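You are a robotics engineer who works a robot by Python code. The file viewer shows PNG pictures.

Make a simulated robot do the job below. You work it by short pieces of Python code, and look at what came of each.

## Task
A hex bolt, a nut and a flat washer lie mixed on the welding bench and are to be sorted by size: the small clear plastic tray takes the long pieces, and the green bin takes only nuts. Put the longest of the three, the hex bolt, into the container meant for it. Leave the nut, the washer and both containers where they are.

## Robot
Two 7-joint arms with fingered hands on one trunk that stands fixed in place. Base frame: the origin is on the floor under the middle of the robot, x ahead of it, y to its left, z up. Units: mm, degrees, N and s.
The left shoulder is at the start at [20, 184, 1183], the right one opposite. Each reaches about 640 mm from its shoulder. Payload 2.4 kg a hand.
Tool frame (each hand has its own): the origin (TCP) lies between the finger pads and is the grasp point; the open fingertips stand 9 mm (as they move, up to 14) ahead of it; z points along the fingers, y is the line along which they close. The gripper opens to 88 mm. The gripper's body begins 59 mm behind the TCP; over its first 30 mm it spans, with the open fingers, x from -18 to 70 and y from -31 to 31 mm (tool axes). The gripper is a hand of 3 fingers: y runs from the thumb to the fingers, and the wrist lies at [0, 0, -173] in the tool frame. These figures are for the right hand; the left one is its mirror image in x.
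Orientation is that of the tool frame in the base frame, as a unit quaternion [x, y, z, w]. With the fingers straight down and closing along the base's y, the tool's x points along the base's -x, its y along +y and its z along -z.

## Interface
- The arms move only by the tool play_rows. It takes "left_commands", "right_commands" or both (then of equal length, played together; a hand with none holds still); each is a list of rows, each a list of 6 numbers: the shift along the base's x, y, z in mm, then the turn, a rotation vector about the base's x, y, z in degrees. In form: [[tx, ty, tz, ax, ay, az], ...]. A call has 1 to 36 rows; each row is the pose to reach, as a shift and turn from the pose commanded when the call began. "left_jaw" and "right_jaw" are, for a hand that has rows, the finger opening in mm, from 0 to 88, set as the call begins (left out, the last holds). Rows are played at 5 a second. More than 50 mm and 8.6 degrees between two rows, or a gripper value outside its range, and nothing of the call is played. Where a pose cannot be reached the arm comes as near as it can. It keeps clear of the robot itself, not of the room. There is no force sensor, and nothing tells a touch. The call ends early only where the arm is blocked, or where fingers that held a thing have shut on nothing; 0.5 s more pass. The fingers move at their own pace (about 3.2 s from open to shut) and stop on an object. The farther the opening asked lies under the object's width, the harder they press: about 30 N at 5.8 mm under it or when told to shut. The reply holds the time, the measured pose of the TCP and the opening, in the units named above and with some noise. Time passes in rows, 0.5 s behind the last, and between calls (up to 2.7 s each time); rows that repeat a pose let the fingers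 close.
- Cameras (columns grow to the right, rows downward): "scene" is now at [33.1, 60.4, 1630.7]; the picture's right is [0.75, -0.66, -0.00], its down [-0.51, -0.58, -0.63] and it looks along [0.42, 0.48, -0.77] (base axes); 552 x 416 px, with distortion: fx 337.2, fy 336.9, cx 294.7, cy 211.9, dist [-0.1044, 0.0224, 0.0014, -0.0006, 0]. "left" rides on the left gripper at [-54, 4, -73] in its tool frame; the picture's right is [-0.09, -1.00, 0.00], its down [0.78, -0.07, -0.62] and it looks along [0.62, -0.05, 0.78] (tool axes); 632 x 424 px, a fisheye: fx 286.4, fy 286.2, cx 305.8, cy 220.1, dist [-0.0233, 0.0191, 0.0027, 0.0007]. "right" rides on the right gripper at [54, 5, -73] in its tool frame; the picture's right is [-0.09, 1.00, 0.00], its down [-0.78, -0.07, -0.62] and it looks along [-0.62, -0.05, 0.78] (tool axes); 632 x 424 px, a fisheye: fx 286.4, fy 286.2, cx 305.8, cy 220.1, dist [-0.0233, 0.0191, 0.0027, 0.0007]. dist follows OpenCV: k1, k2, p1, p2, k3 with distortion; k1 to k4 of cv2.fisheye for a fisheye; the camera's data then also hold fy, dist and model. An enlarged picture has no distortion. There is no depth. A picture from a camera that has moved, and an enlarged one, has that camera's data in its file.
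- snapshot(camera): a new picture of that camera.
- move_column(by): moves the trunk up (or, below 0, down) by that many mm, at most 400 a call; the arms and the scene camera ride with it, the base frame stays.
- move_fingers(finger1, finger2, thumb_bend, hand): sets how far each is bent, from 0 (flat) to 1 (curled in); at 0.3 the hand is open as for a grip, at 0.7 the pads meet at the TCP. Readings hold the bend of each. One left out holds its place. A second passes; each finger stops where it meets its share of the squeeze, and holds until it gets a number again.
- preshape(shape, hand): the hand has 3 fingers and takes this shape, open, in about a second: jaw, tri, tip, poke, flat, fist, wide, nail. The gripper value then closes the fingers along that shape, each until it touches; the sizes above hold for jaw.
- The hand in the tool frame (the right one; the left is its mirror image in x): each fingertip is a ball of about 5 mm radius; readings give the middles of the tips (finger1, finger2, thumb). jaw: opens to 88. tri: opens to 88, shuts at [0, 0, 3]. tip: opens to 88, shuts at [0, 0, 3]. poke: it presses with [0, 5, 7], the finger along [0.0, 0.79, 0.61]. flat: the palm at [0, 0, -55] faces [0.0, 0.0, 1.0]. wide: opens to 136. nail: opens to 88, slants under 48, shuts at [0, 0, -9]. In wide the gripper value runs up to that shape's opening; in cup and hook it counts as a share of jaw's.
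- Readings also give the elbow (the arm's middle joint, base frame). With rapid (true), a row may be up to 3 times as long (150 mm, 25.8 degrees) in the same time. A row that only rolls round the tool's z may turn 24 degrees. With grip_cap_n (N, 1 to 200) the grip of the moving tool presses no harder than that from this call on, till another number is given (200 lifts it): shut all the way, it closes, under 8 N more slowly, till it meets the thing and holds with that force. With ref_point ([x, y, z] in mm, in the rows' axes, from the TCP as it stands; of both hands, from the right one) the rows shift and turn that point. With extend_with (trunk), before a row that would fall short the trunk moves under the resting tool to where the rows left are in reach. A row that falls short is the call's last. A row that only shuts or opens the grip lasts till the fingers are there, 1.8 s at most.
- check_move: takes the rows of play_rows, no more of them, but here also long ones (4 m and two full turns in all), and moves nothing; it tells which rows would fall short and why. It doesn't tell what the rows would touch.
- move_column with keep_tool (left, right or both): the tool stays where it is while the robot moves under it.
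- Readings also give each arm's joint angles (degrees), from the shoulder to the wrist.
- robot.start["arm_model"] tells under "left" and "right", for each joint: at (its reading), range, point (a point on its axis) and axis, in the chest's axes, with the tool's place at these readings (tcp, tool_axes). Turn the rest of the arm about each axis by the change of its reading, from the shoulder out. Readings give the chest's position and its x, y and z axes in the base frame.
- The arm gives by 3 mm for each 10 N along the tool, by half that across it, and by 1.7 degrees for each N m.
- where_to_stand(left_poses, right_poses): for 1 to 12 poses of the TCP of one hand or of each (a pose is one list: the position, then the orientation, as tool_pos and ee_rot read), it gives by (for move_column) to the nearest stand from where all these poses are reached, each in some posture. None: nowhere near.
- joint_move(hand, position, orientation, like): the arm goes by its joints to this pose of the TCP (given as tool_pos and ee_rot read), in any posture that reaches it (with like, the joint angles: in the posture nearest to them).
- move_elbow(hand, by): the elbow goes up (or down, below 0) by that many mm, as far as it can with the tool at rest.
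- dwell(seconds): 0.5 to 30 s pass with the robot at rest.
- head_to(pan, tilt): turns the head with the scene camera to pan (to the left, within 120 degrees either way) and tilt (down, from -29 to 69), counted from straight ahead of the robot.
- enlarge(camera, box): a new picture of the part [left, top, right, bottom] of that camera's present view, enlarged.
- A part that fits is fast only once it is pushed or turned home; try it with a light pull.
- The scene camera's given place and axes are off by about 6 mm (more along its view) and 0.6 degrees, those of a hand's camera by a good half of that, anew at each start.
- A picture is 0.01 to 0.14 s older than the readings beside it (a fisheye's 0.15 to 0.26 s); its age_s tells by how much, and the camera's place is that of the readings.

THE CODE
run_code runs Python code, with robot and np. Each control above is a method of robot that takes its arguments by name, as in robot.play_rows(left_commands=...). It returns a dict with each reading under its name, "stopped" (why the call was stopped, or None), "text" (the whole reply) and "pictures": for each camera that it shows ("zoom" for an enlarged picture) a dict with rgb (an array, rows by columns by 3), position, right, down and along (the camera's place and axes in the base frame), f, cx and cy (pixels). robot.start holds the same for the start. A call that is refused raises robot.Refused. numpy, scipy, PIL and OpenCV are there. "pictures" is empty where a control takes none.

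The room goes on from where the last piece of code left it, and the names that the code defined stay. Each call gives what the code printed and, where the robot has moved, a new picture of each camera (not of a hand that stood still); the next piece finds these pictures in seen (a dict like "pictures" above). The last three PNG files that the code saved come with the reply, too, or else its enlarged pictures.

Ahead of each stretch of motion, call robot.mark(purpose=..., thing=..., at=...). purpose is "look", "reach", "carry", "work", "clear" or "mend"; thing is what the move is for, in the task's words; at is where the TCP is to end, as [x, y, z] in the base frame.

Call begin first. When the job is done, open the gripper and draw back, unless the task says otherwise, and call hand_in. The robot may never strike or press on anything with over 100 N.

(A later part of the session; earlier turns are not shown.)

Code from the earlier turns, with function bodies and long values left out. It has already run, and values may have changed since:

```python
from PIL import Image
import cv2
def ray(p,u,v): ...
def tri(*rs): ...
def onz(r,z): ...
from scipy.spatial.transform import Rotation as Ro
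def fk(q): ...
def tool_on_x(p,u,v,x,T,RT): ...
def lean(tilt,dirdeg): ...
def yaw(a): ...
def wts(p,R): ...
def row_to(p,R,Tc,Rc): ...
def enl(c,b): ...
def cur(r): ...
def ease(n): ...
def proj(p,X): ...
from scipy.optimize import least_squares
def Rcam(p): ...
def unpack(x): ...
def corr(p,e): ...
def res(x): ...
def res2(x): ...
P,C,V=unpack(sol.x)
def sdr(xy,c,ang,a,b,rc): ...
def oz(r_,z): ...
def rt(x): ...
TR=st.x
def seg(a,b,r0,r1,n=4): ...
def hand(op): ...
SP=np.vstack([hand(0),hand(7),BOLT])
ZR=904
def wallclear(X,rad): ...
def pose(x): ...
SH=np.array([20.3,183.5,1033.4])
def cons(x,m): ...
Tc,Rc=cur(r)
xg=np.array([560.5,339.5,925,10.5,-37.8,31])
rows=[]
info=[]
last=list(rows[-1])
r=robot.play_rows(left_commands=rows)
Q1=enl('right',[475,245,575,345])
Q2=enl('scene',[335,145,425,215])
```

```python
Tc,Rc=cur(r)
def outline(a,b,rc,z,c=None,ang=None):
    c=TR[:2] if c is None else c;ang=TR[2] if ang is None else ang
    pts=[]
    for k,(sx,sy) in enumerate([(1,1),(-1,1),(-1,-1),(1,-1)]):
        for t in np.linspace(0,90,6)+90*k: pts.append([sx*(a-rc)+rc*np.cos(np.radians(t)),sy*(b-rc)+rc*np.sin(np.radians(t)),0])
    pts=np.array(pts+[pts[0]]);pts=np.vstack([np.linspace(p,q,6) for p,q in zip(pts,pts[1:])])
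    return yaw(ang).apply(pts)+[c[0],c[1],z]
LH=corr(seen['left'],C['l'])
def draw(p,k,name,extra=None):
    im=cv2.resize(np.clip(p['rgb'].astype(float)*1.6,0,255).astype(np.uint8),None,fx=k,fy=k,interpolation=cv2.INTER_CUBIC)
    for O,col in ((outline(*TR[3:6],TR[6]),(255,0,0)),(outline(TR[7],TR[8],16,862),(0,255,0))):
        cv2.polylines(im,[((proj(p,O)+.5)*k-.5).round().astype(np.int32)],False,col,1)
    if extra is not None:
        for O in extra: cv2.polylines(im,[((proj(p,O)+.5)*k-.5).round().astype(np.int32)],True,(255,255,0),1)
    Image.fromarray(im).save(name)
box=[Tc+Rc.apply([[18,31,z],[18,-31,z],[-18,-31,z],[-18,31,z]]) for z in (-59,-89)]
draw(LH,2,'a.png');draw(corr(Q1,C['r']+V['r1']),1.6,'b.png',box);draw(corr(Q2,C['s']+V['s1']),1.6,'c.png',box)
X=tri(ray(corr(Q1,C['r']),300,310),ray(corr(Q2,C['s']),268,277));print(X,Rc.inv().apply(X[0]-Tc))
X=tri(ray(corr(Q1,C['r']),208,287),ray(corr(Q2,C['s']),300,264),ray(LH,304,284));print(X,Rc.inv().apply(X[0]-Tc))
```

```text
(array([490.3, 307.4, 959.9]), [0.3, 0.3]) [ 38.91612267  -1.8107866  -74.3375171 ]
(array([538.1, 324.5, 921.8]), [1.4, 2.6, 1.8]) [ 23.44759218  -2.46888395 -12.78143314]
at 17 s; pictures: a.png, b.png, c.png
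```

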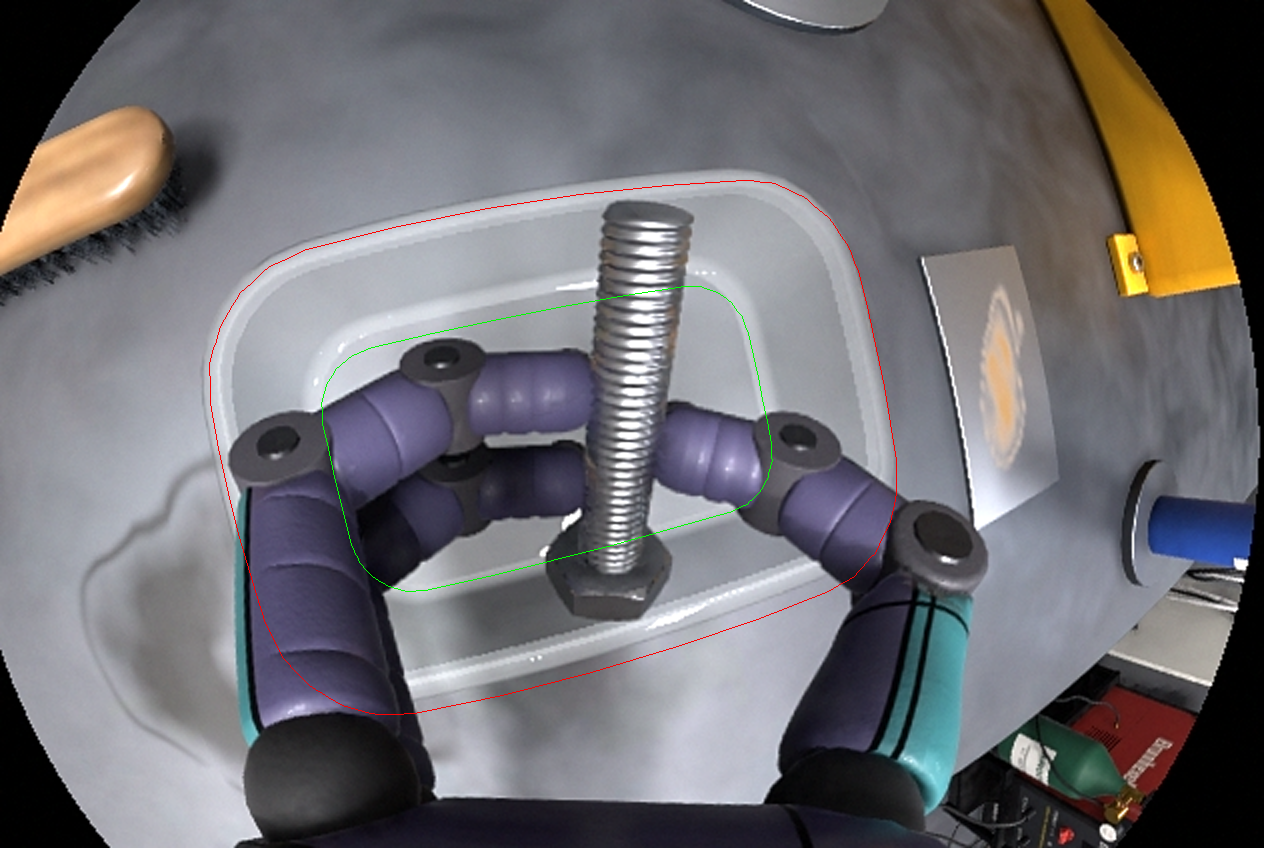

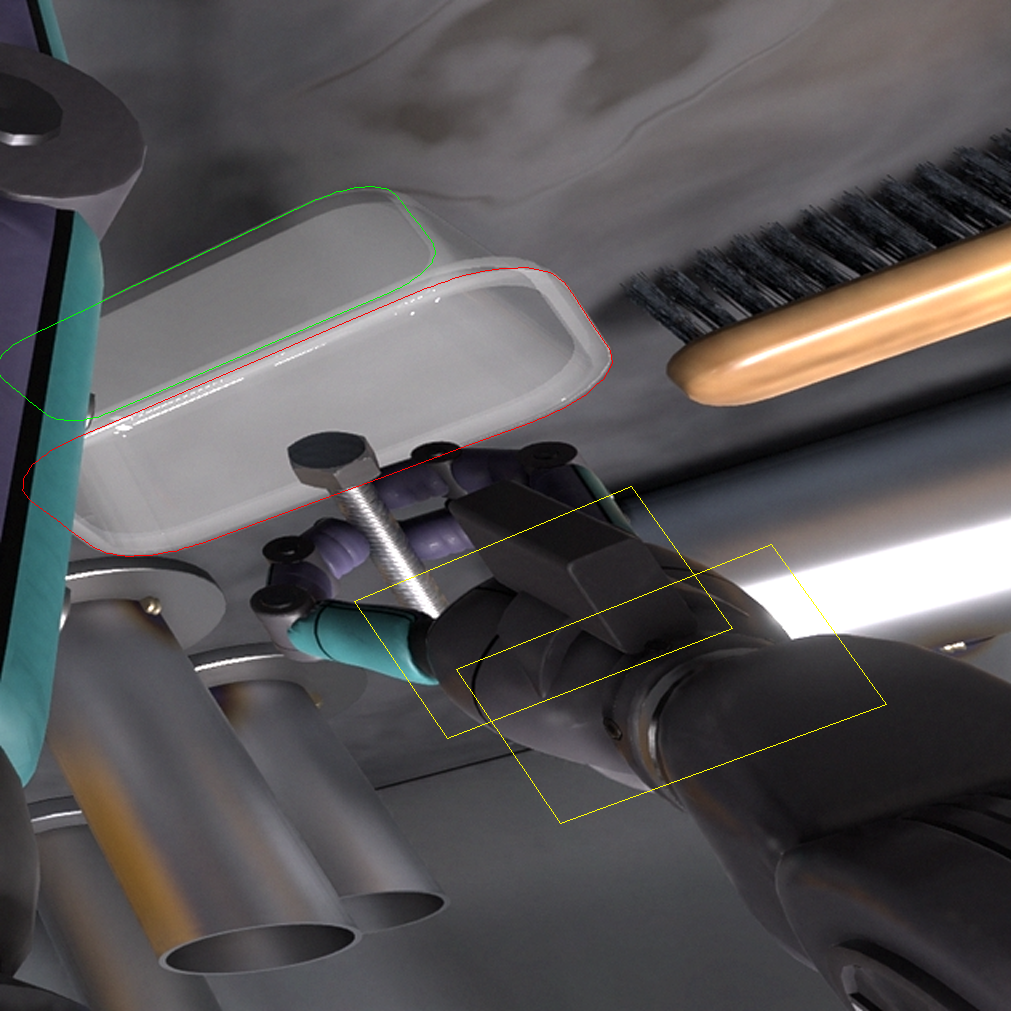

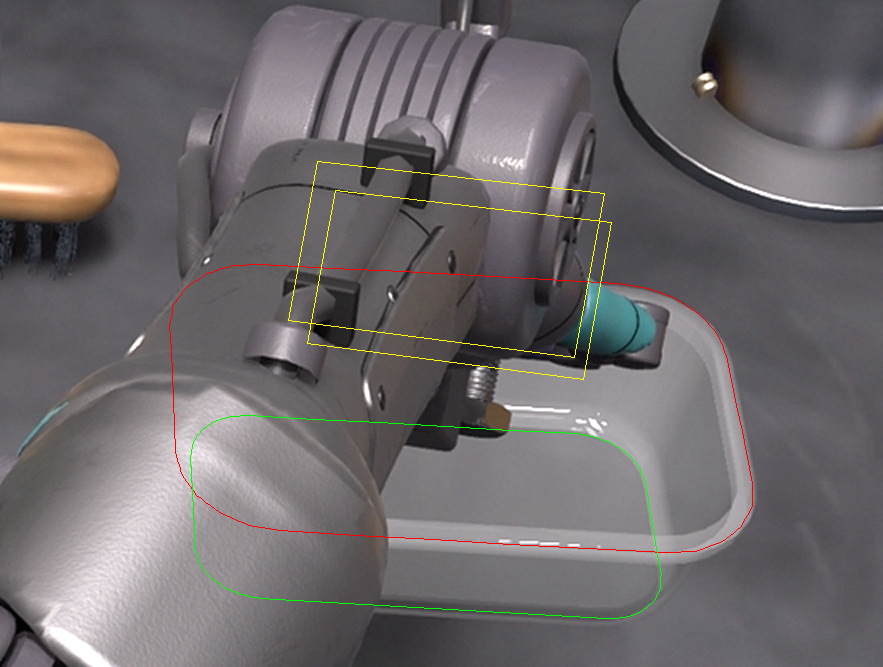

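```python
lp=[(750/2,171/2),(560/2,190/2),(400/2,218/2),(290/2,248/2),(230/2,293/2),(203/2,360/2),(208/2,450/2),(820/2,202/2),(860/2,275/2),(885/2,380/2),(895/2,470/2),(440/2,694/2),(540/2,671/2),(700/2,627/2),(820/2,586/2)]
def rt2(x): return np.r_[rt(x)*.5,2*sdr(np.array([oz(ray(LH,*q),x[6]) for q in lp]),x[:2],*x[2:6])]
st=least_squares(rt2,TR);TR=st.x;print(TR.round(1),(st.fun[-15:]/2).round(1))
ZR=TR[6]+1.5
EX=np.array([[18,22,-62,1],[18,-22,-62,1],[14,31,-60,1],[39,8,-73,1],[39,-8,-73,1],[28,8,-73,1],[18,0,-59,1]],float)
for dx,dy,dz in [(0,0,-47.5),(2,2,-47.5),(3,2,-47.5),(2,3,-47.5),(3,3,-47.5)]:
    p=Tc+[dx,dy,dz];X=p+Rc.apply(SP[:,:3]);w=wallclear(X,SP[:,3]);E=p+Rc.apply(EX[:,:3])
    dE=np.hypot(np.maximum(np.abs(sdr(E,TR[:2],*TR[2:6])+2)-2,0),np.maximum(E[:,2]-ZR,0))
    print(dx,dy,w.min().round(1),SP[w.argmin()].round(),(X[:,2]-SP[:,3]).min().round(1),dE.round(1),np.linalg.norm(p+Rc.apply([0,0,-173])-SH).round(1))
rows=[[2.5*min(1,2*s),2.5*min(1,2*s),-47.5*s,0,0,0] for s in ease(7)]
print(robot.check_move(left_commands=rows)['text'])
```

```text
[556.5 339.8 -45.7  71.6  46.2  25.5 902.8  59.2  34. ] [ 0.5 -0.2  0.  -0.2  0.1  0.1  1.1  0.7 -0.2  0.4 -0.4 -0.5 -0.5  0.1
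  0.6]
0 0 5.0 [ 21.  -2. -12.  10.] 865.7 [ 7.6 16.  11.1 21.1 26.1 16.9  8.7] 452.7
2 2 6.7 [  8.  43. -31.   8.] 865.7 [ 8.8 15.1 13.5 18.4 23.5 15.   8.7] 455.2
3 2 7.4 [  8.  43. -31.   8.] 865.7 [ 9.2 15.  14.1 17.7 22.8 14.6  8.8] 456.1
2 3 5.9 [  8.  43. -31.   8.] 865.7 [ 9.2 15.  14.  17.7 22.8 14.6  8.8] 455.5
3 3 6.6 [  8.  43. -31.   8.] 865.7 [ 9.7 14.9 14.7 17.  22.1 14.3  8.9] 456.4
every row is in reach
left fingertips at the last pose, as now bent (base frame): [[559.0, 350.0, 889.0], [549.0, 342.0, 879.0], [562.0, 330.0, 887.0]]
at 17 s; pictures: scene
```

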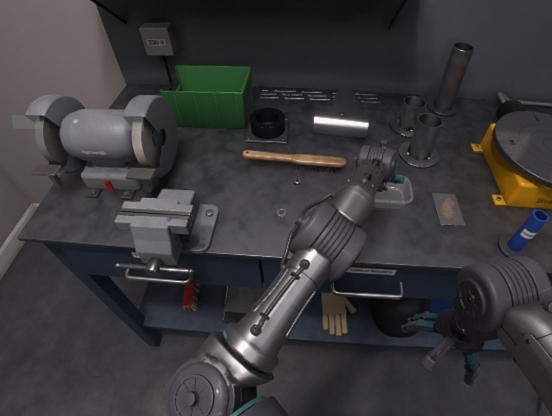

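```python
rows=[[3*min(1,2*s),1.8*min(1,2*s),-49.5*s,0,0,0] for s in ease(7)]
robot.mark(purpose="carry",thing="hex bolt",at=[563,341.5,876.3])
r=robot.play_rows(left_commands=rows);print(r['text'][:350],r['stopped'])
Q3=enl('right',[475,245,575,345])
Tc,Rc=cur(r);LH=corr(seen['left'],C['l'])
draw(LH,1.5,'a.png');draw(corr(Q3,C['r']+V['r1']),1.5,'b.png')
```

```text
time: 18.5
left_tool_pos: [562.5, 341.1, 876.2]
left_ee_rot: [-0.252, 0.907, 0.001, 0.336]
left_finger_gap: 5.0
left_shape: nail
left_bend: [0.74, 0.75, 0.95]
left_fingertips: [[-7.3, 6.9, -9.3], [8.5, 6.0, -9.4], [-0.3, -11.3, -8.7]]
left_joint angles: [101.9, 9.9, -24.6, 32.9, 31.7, -32.6, 92.7]
left_elbow: [254.3, 237.8, 1057.2]
right_tool_pos:  None
at 19 s; pictures: scene, left, a.png, b.png
```

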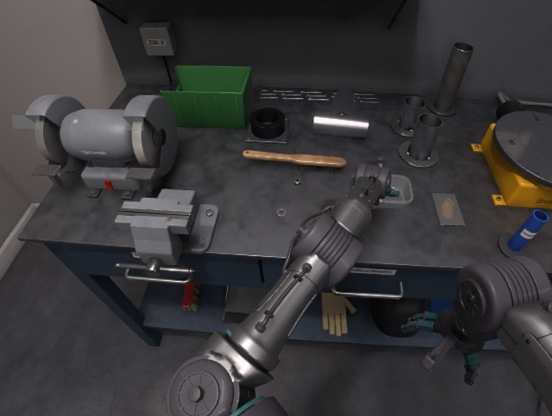

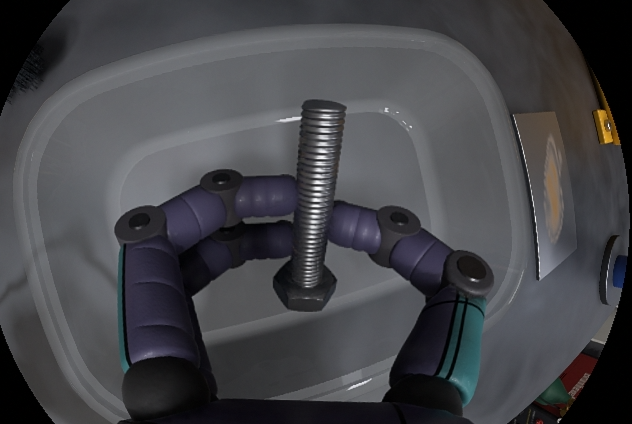

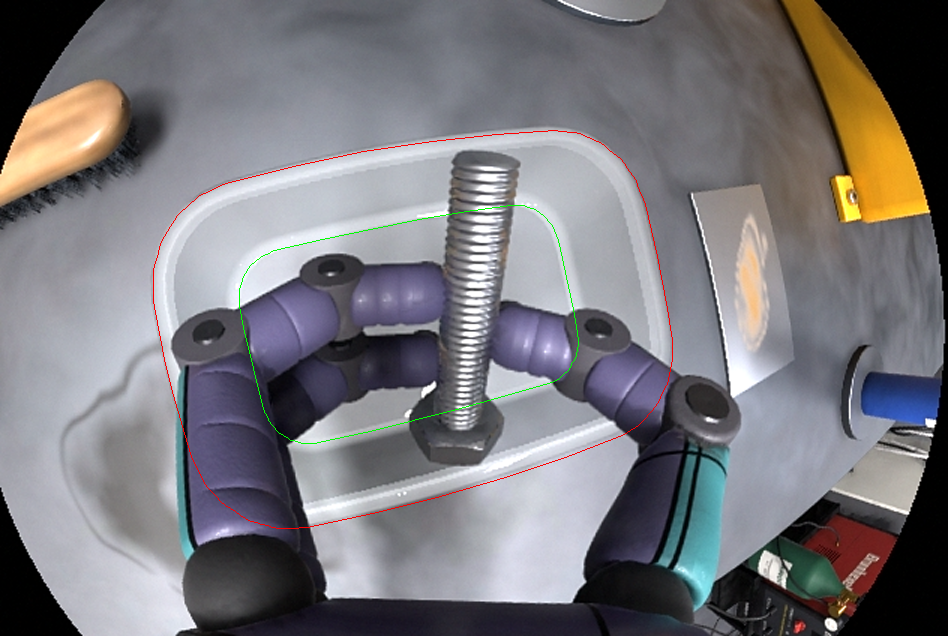

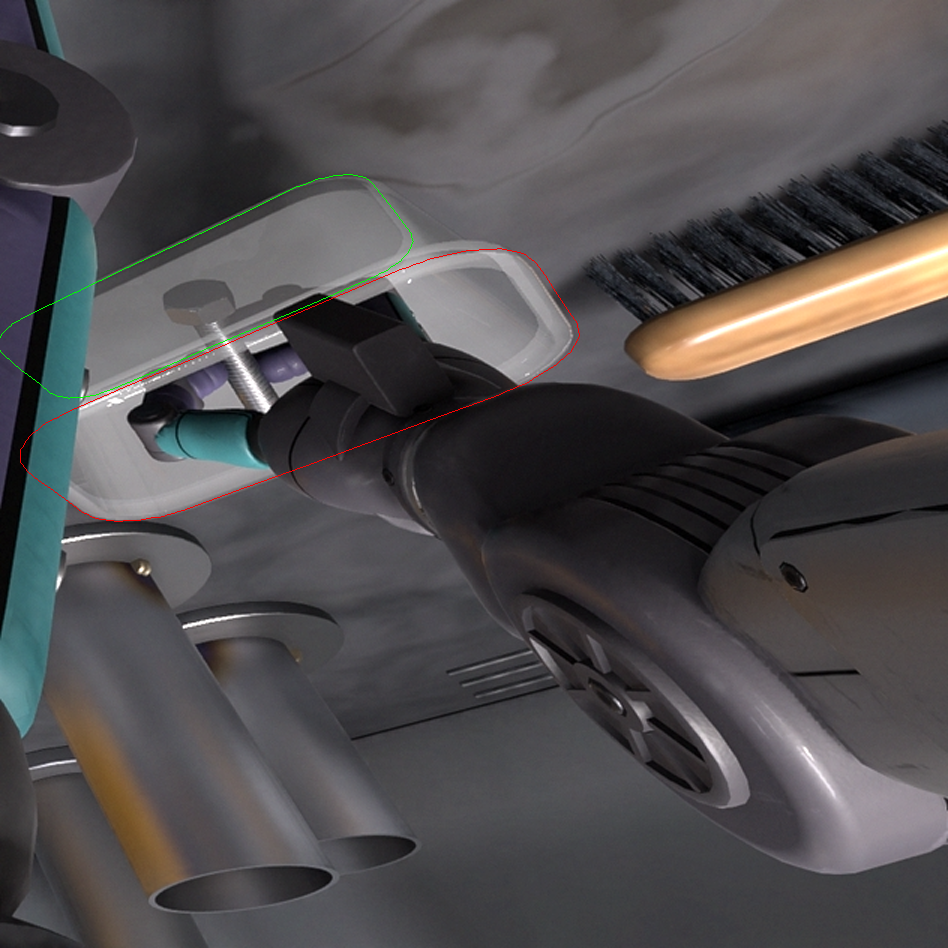

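```python
robot.mark(purpose="clear",thing="hex bolt",at=[562.5,341.1,876.2])
r=robot.play_rows(left_commands=[[0,0,0,0,0,0]],left_jaw=21);print(r['text'][:350],r['stopped'])
Q4=enl('right',[475,245,575,345])
```

```text
time: 20.0
left_tool_pos: [562.4, 341.2, 876.4]
left_ee_rot: [-0.252, 0.907, 0.001, 0.336]
left_finger_gap: 19.9
left_shape: nail
left_bend: [0.66, 0.66, 0.42]
left_fingertips: [[-7.5, 14.7, -7.9], [8.5, 16.1, -8.6], [-0.3, -16.7, -9.8]]
left_joint angles: [102.0, 9.9, -24.6, 32.9, 31.7, -32.6, 92.7]
left_elbow: [254.3, 237.8, 1057.2]
right_tool_po None
at 20 s; pictures: scene, left, 098_zoom.png
```

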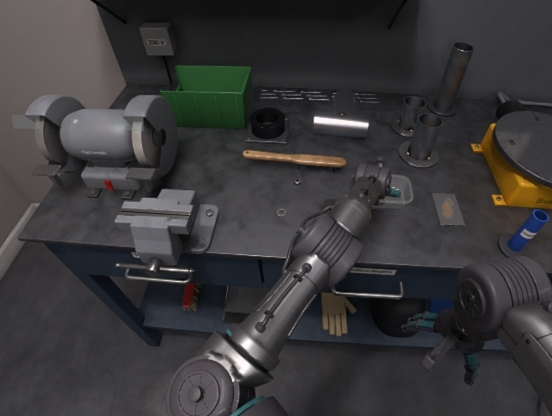

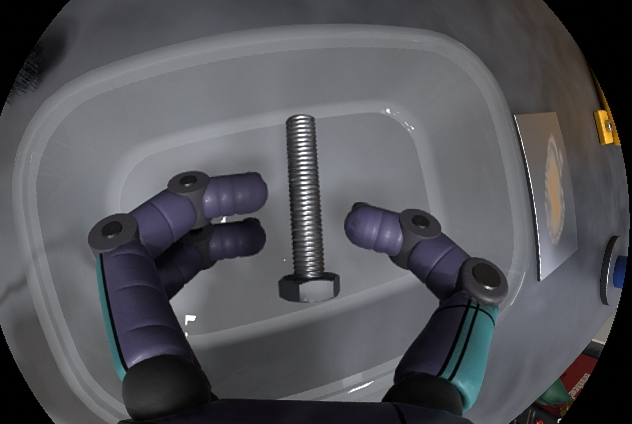

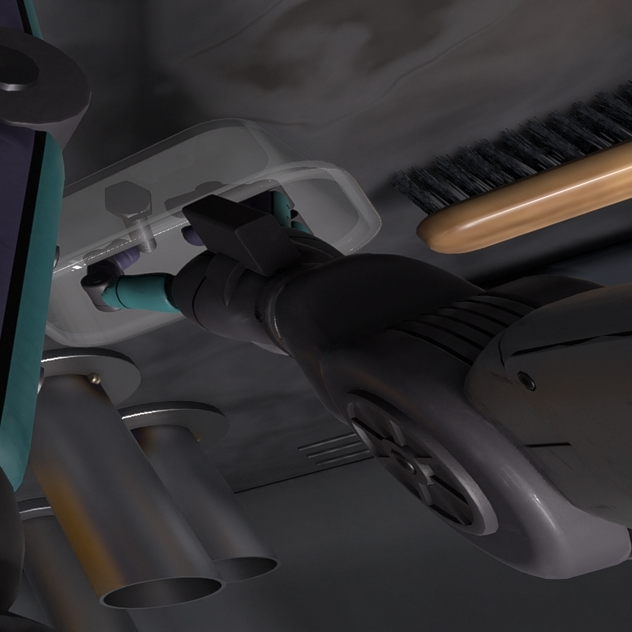

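```python
rows1=[[-1,0,8,0,0,0],[-2,-.5,24,0,0,0],[-5,-1.5,42,0,0,0],[-9,-2.5,56,0,0,0]]
rows2=[[-100*s,-5*s,90*s,0,0,0] for s in ease(8)]
c=robot.check_move(left_commands=rows1+[[float(v) for v in np.add(rows1[-1],x)] for x in rows2]);print(c['text'])
if 'every row' in c['text']:
    robot.mark(purpose="clear",thing="hex bolt",at=[453.5,333.7,1022])
    r=robot.play_rows(left_commands=rows1);print(r['stopped'],r['left_tool_pos'])
    if not r['stopped']:
        r=robot.play_rows(left_commands=rows2,left_jaw=88);print(r['text'][:350],r['stopped'])
Q5=enl('right',[475,245,575,345])
Q6=enl('right',[555,135,615,195])
Q7=enl('left',[200,30,400,190])
```

```text
every row is in reach
left fingertips at the last pose, as now bent (base frame): [[447.0, 349.0, 1031.0], [436.0, 342.0, 1022.0], [456.0, 317.0, 1033.0]]
None [552.6, 339.3, 931.6]
time: 23.1
left_tool_pos: [454.1, 333.4, 1022.5]
left_ee_rot: [-0.252, 0.908, 0.001, 0.336]
left_finger_gap: 87.3
left_shape: nail
left_bend: [0.3, 0.3, 0.3]
left_fingertips: [[-8.6, 49.0, 2.8], [7.9, 48.8, 2.8], [-0.1, -50.4, 2.7]]
left_joint angles: [149.8, 2.9, -25.4, 86.8, 28.9, -27.4, 79.6]
left_elbow: [160.2, 208.3, 1226.4]
right_tool_pos: [2 None
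at 23 s; pictures: scene, left, 103_zoom.png, 104_zoom.png, 105_zoom.png
```

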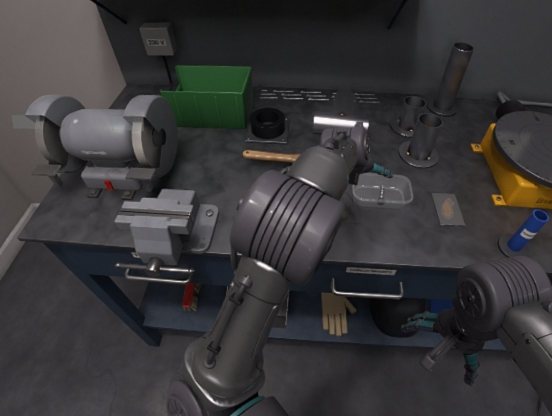

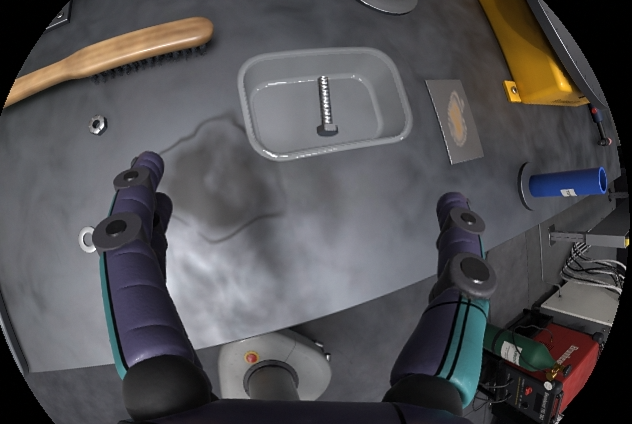

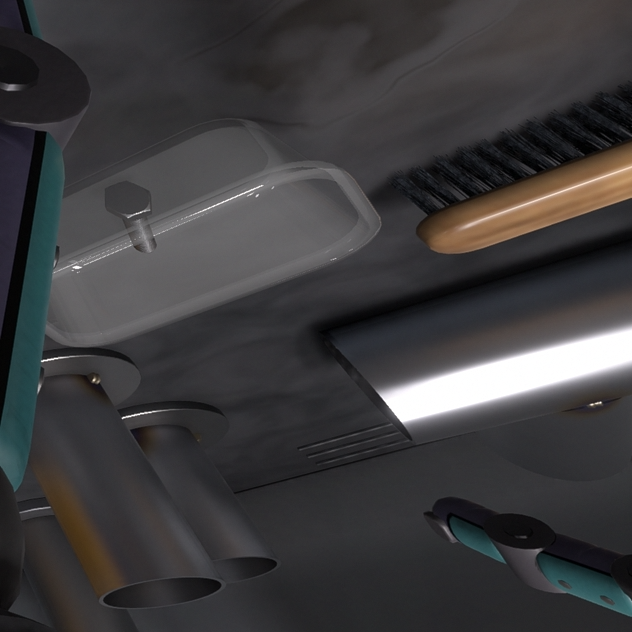

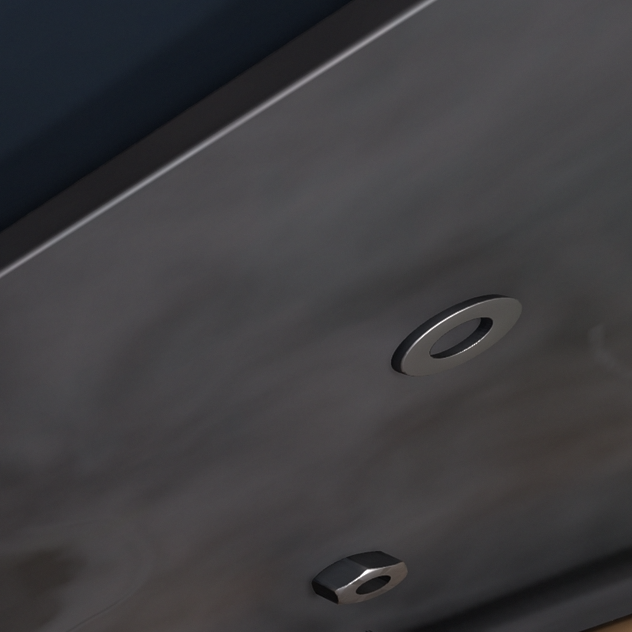

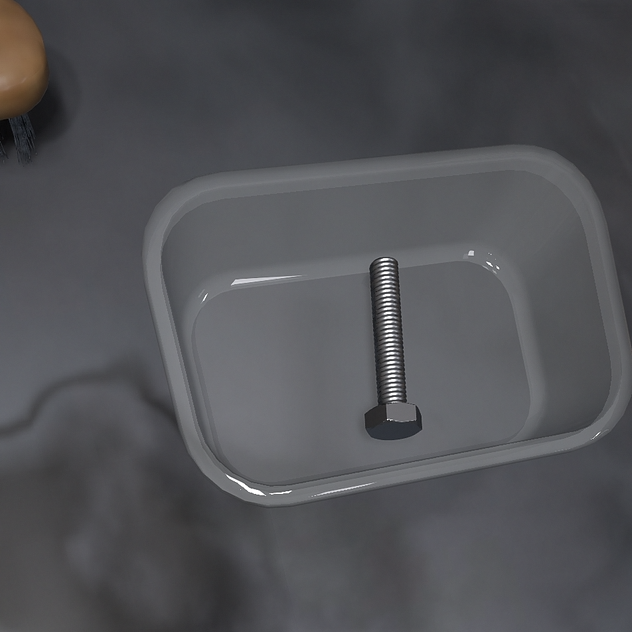

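Request:
hand_in()

```text
Handed in.
```

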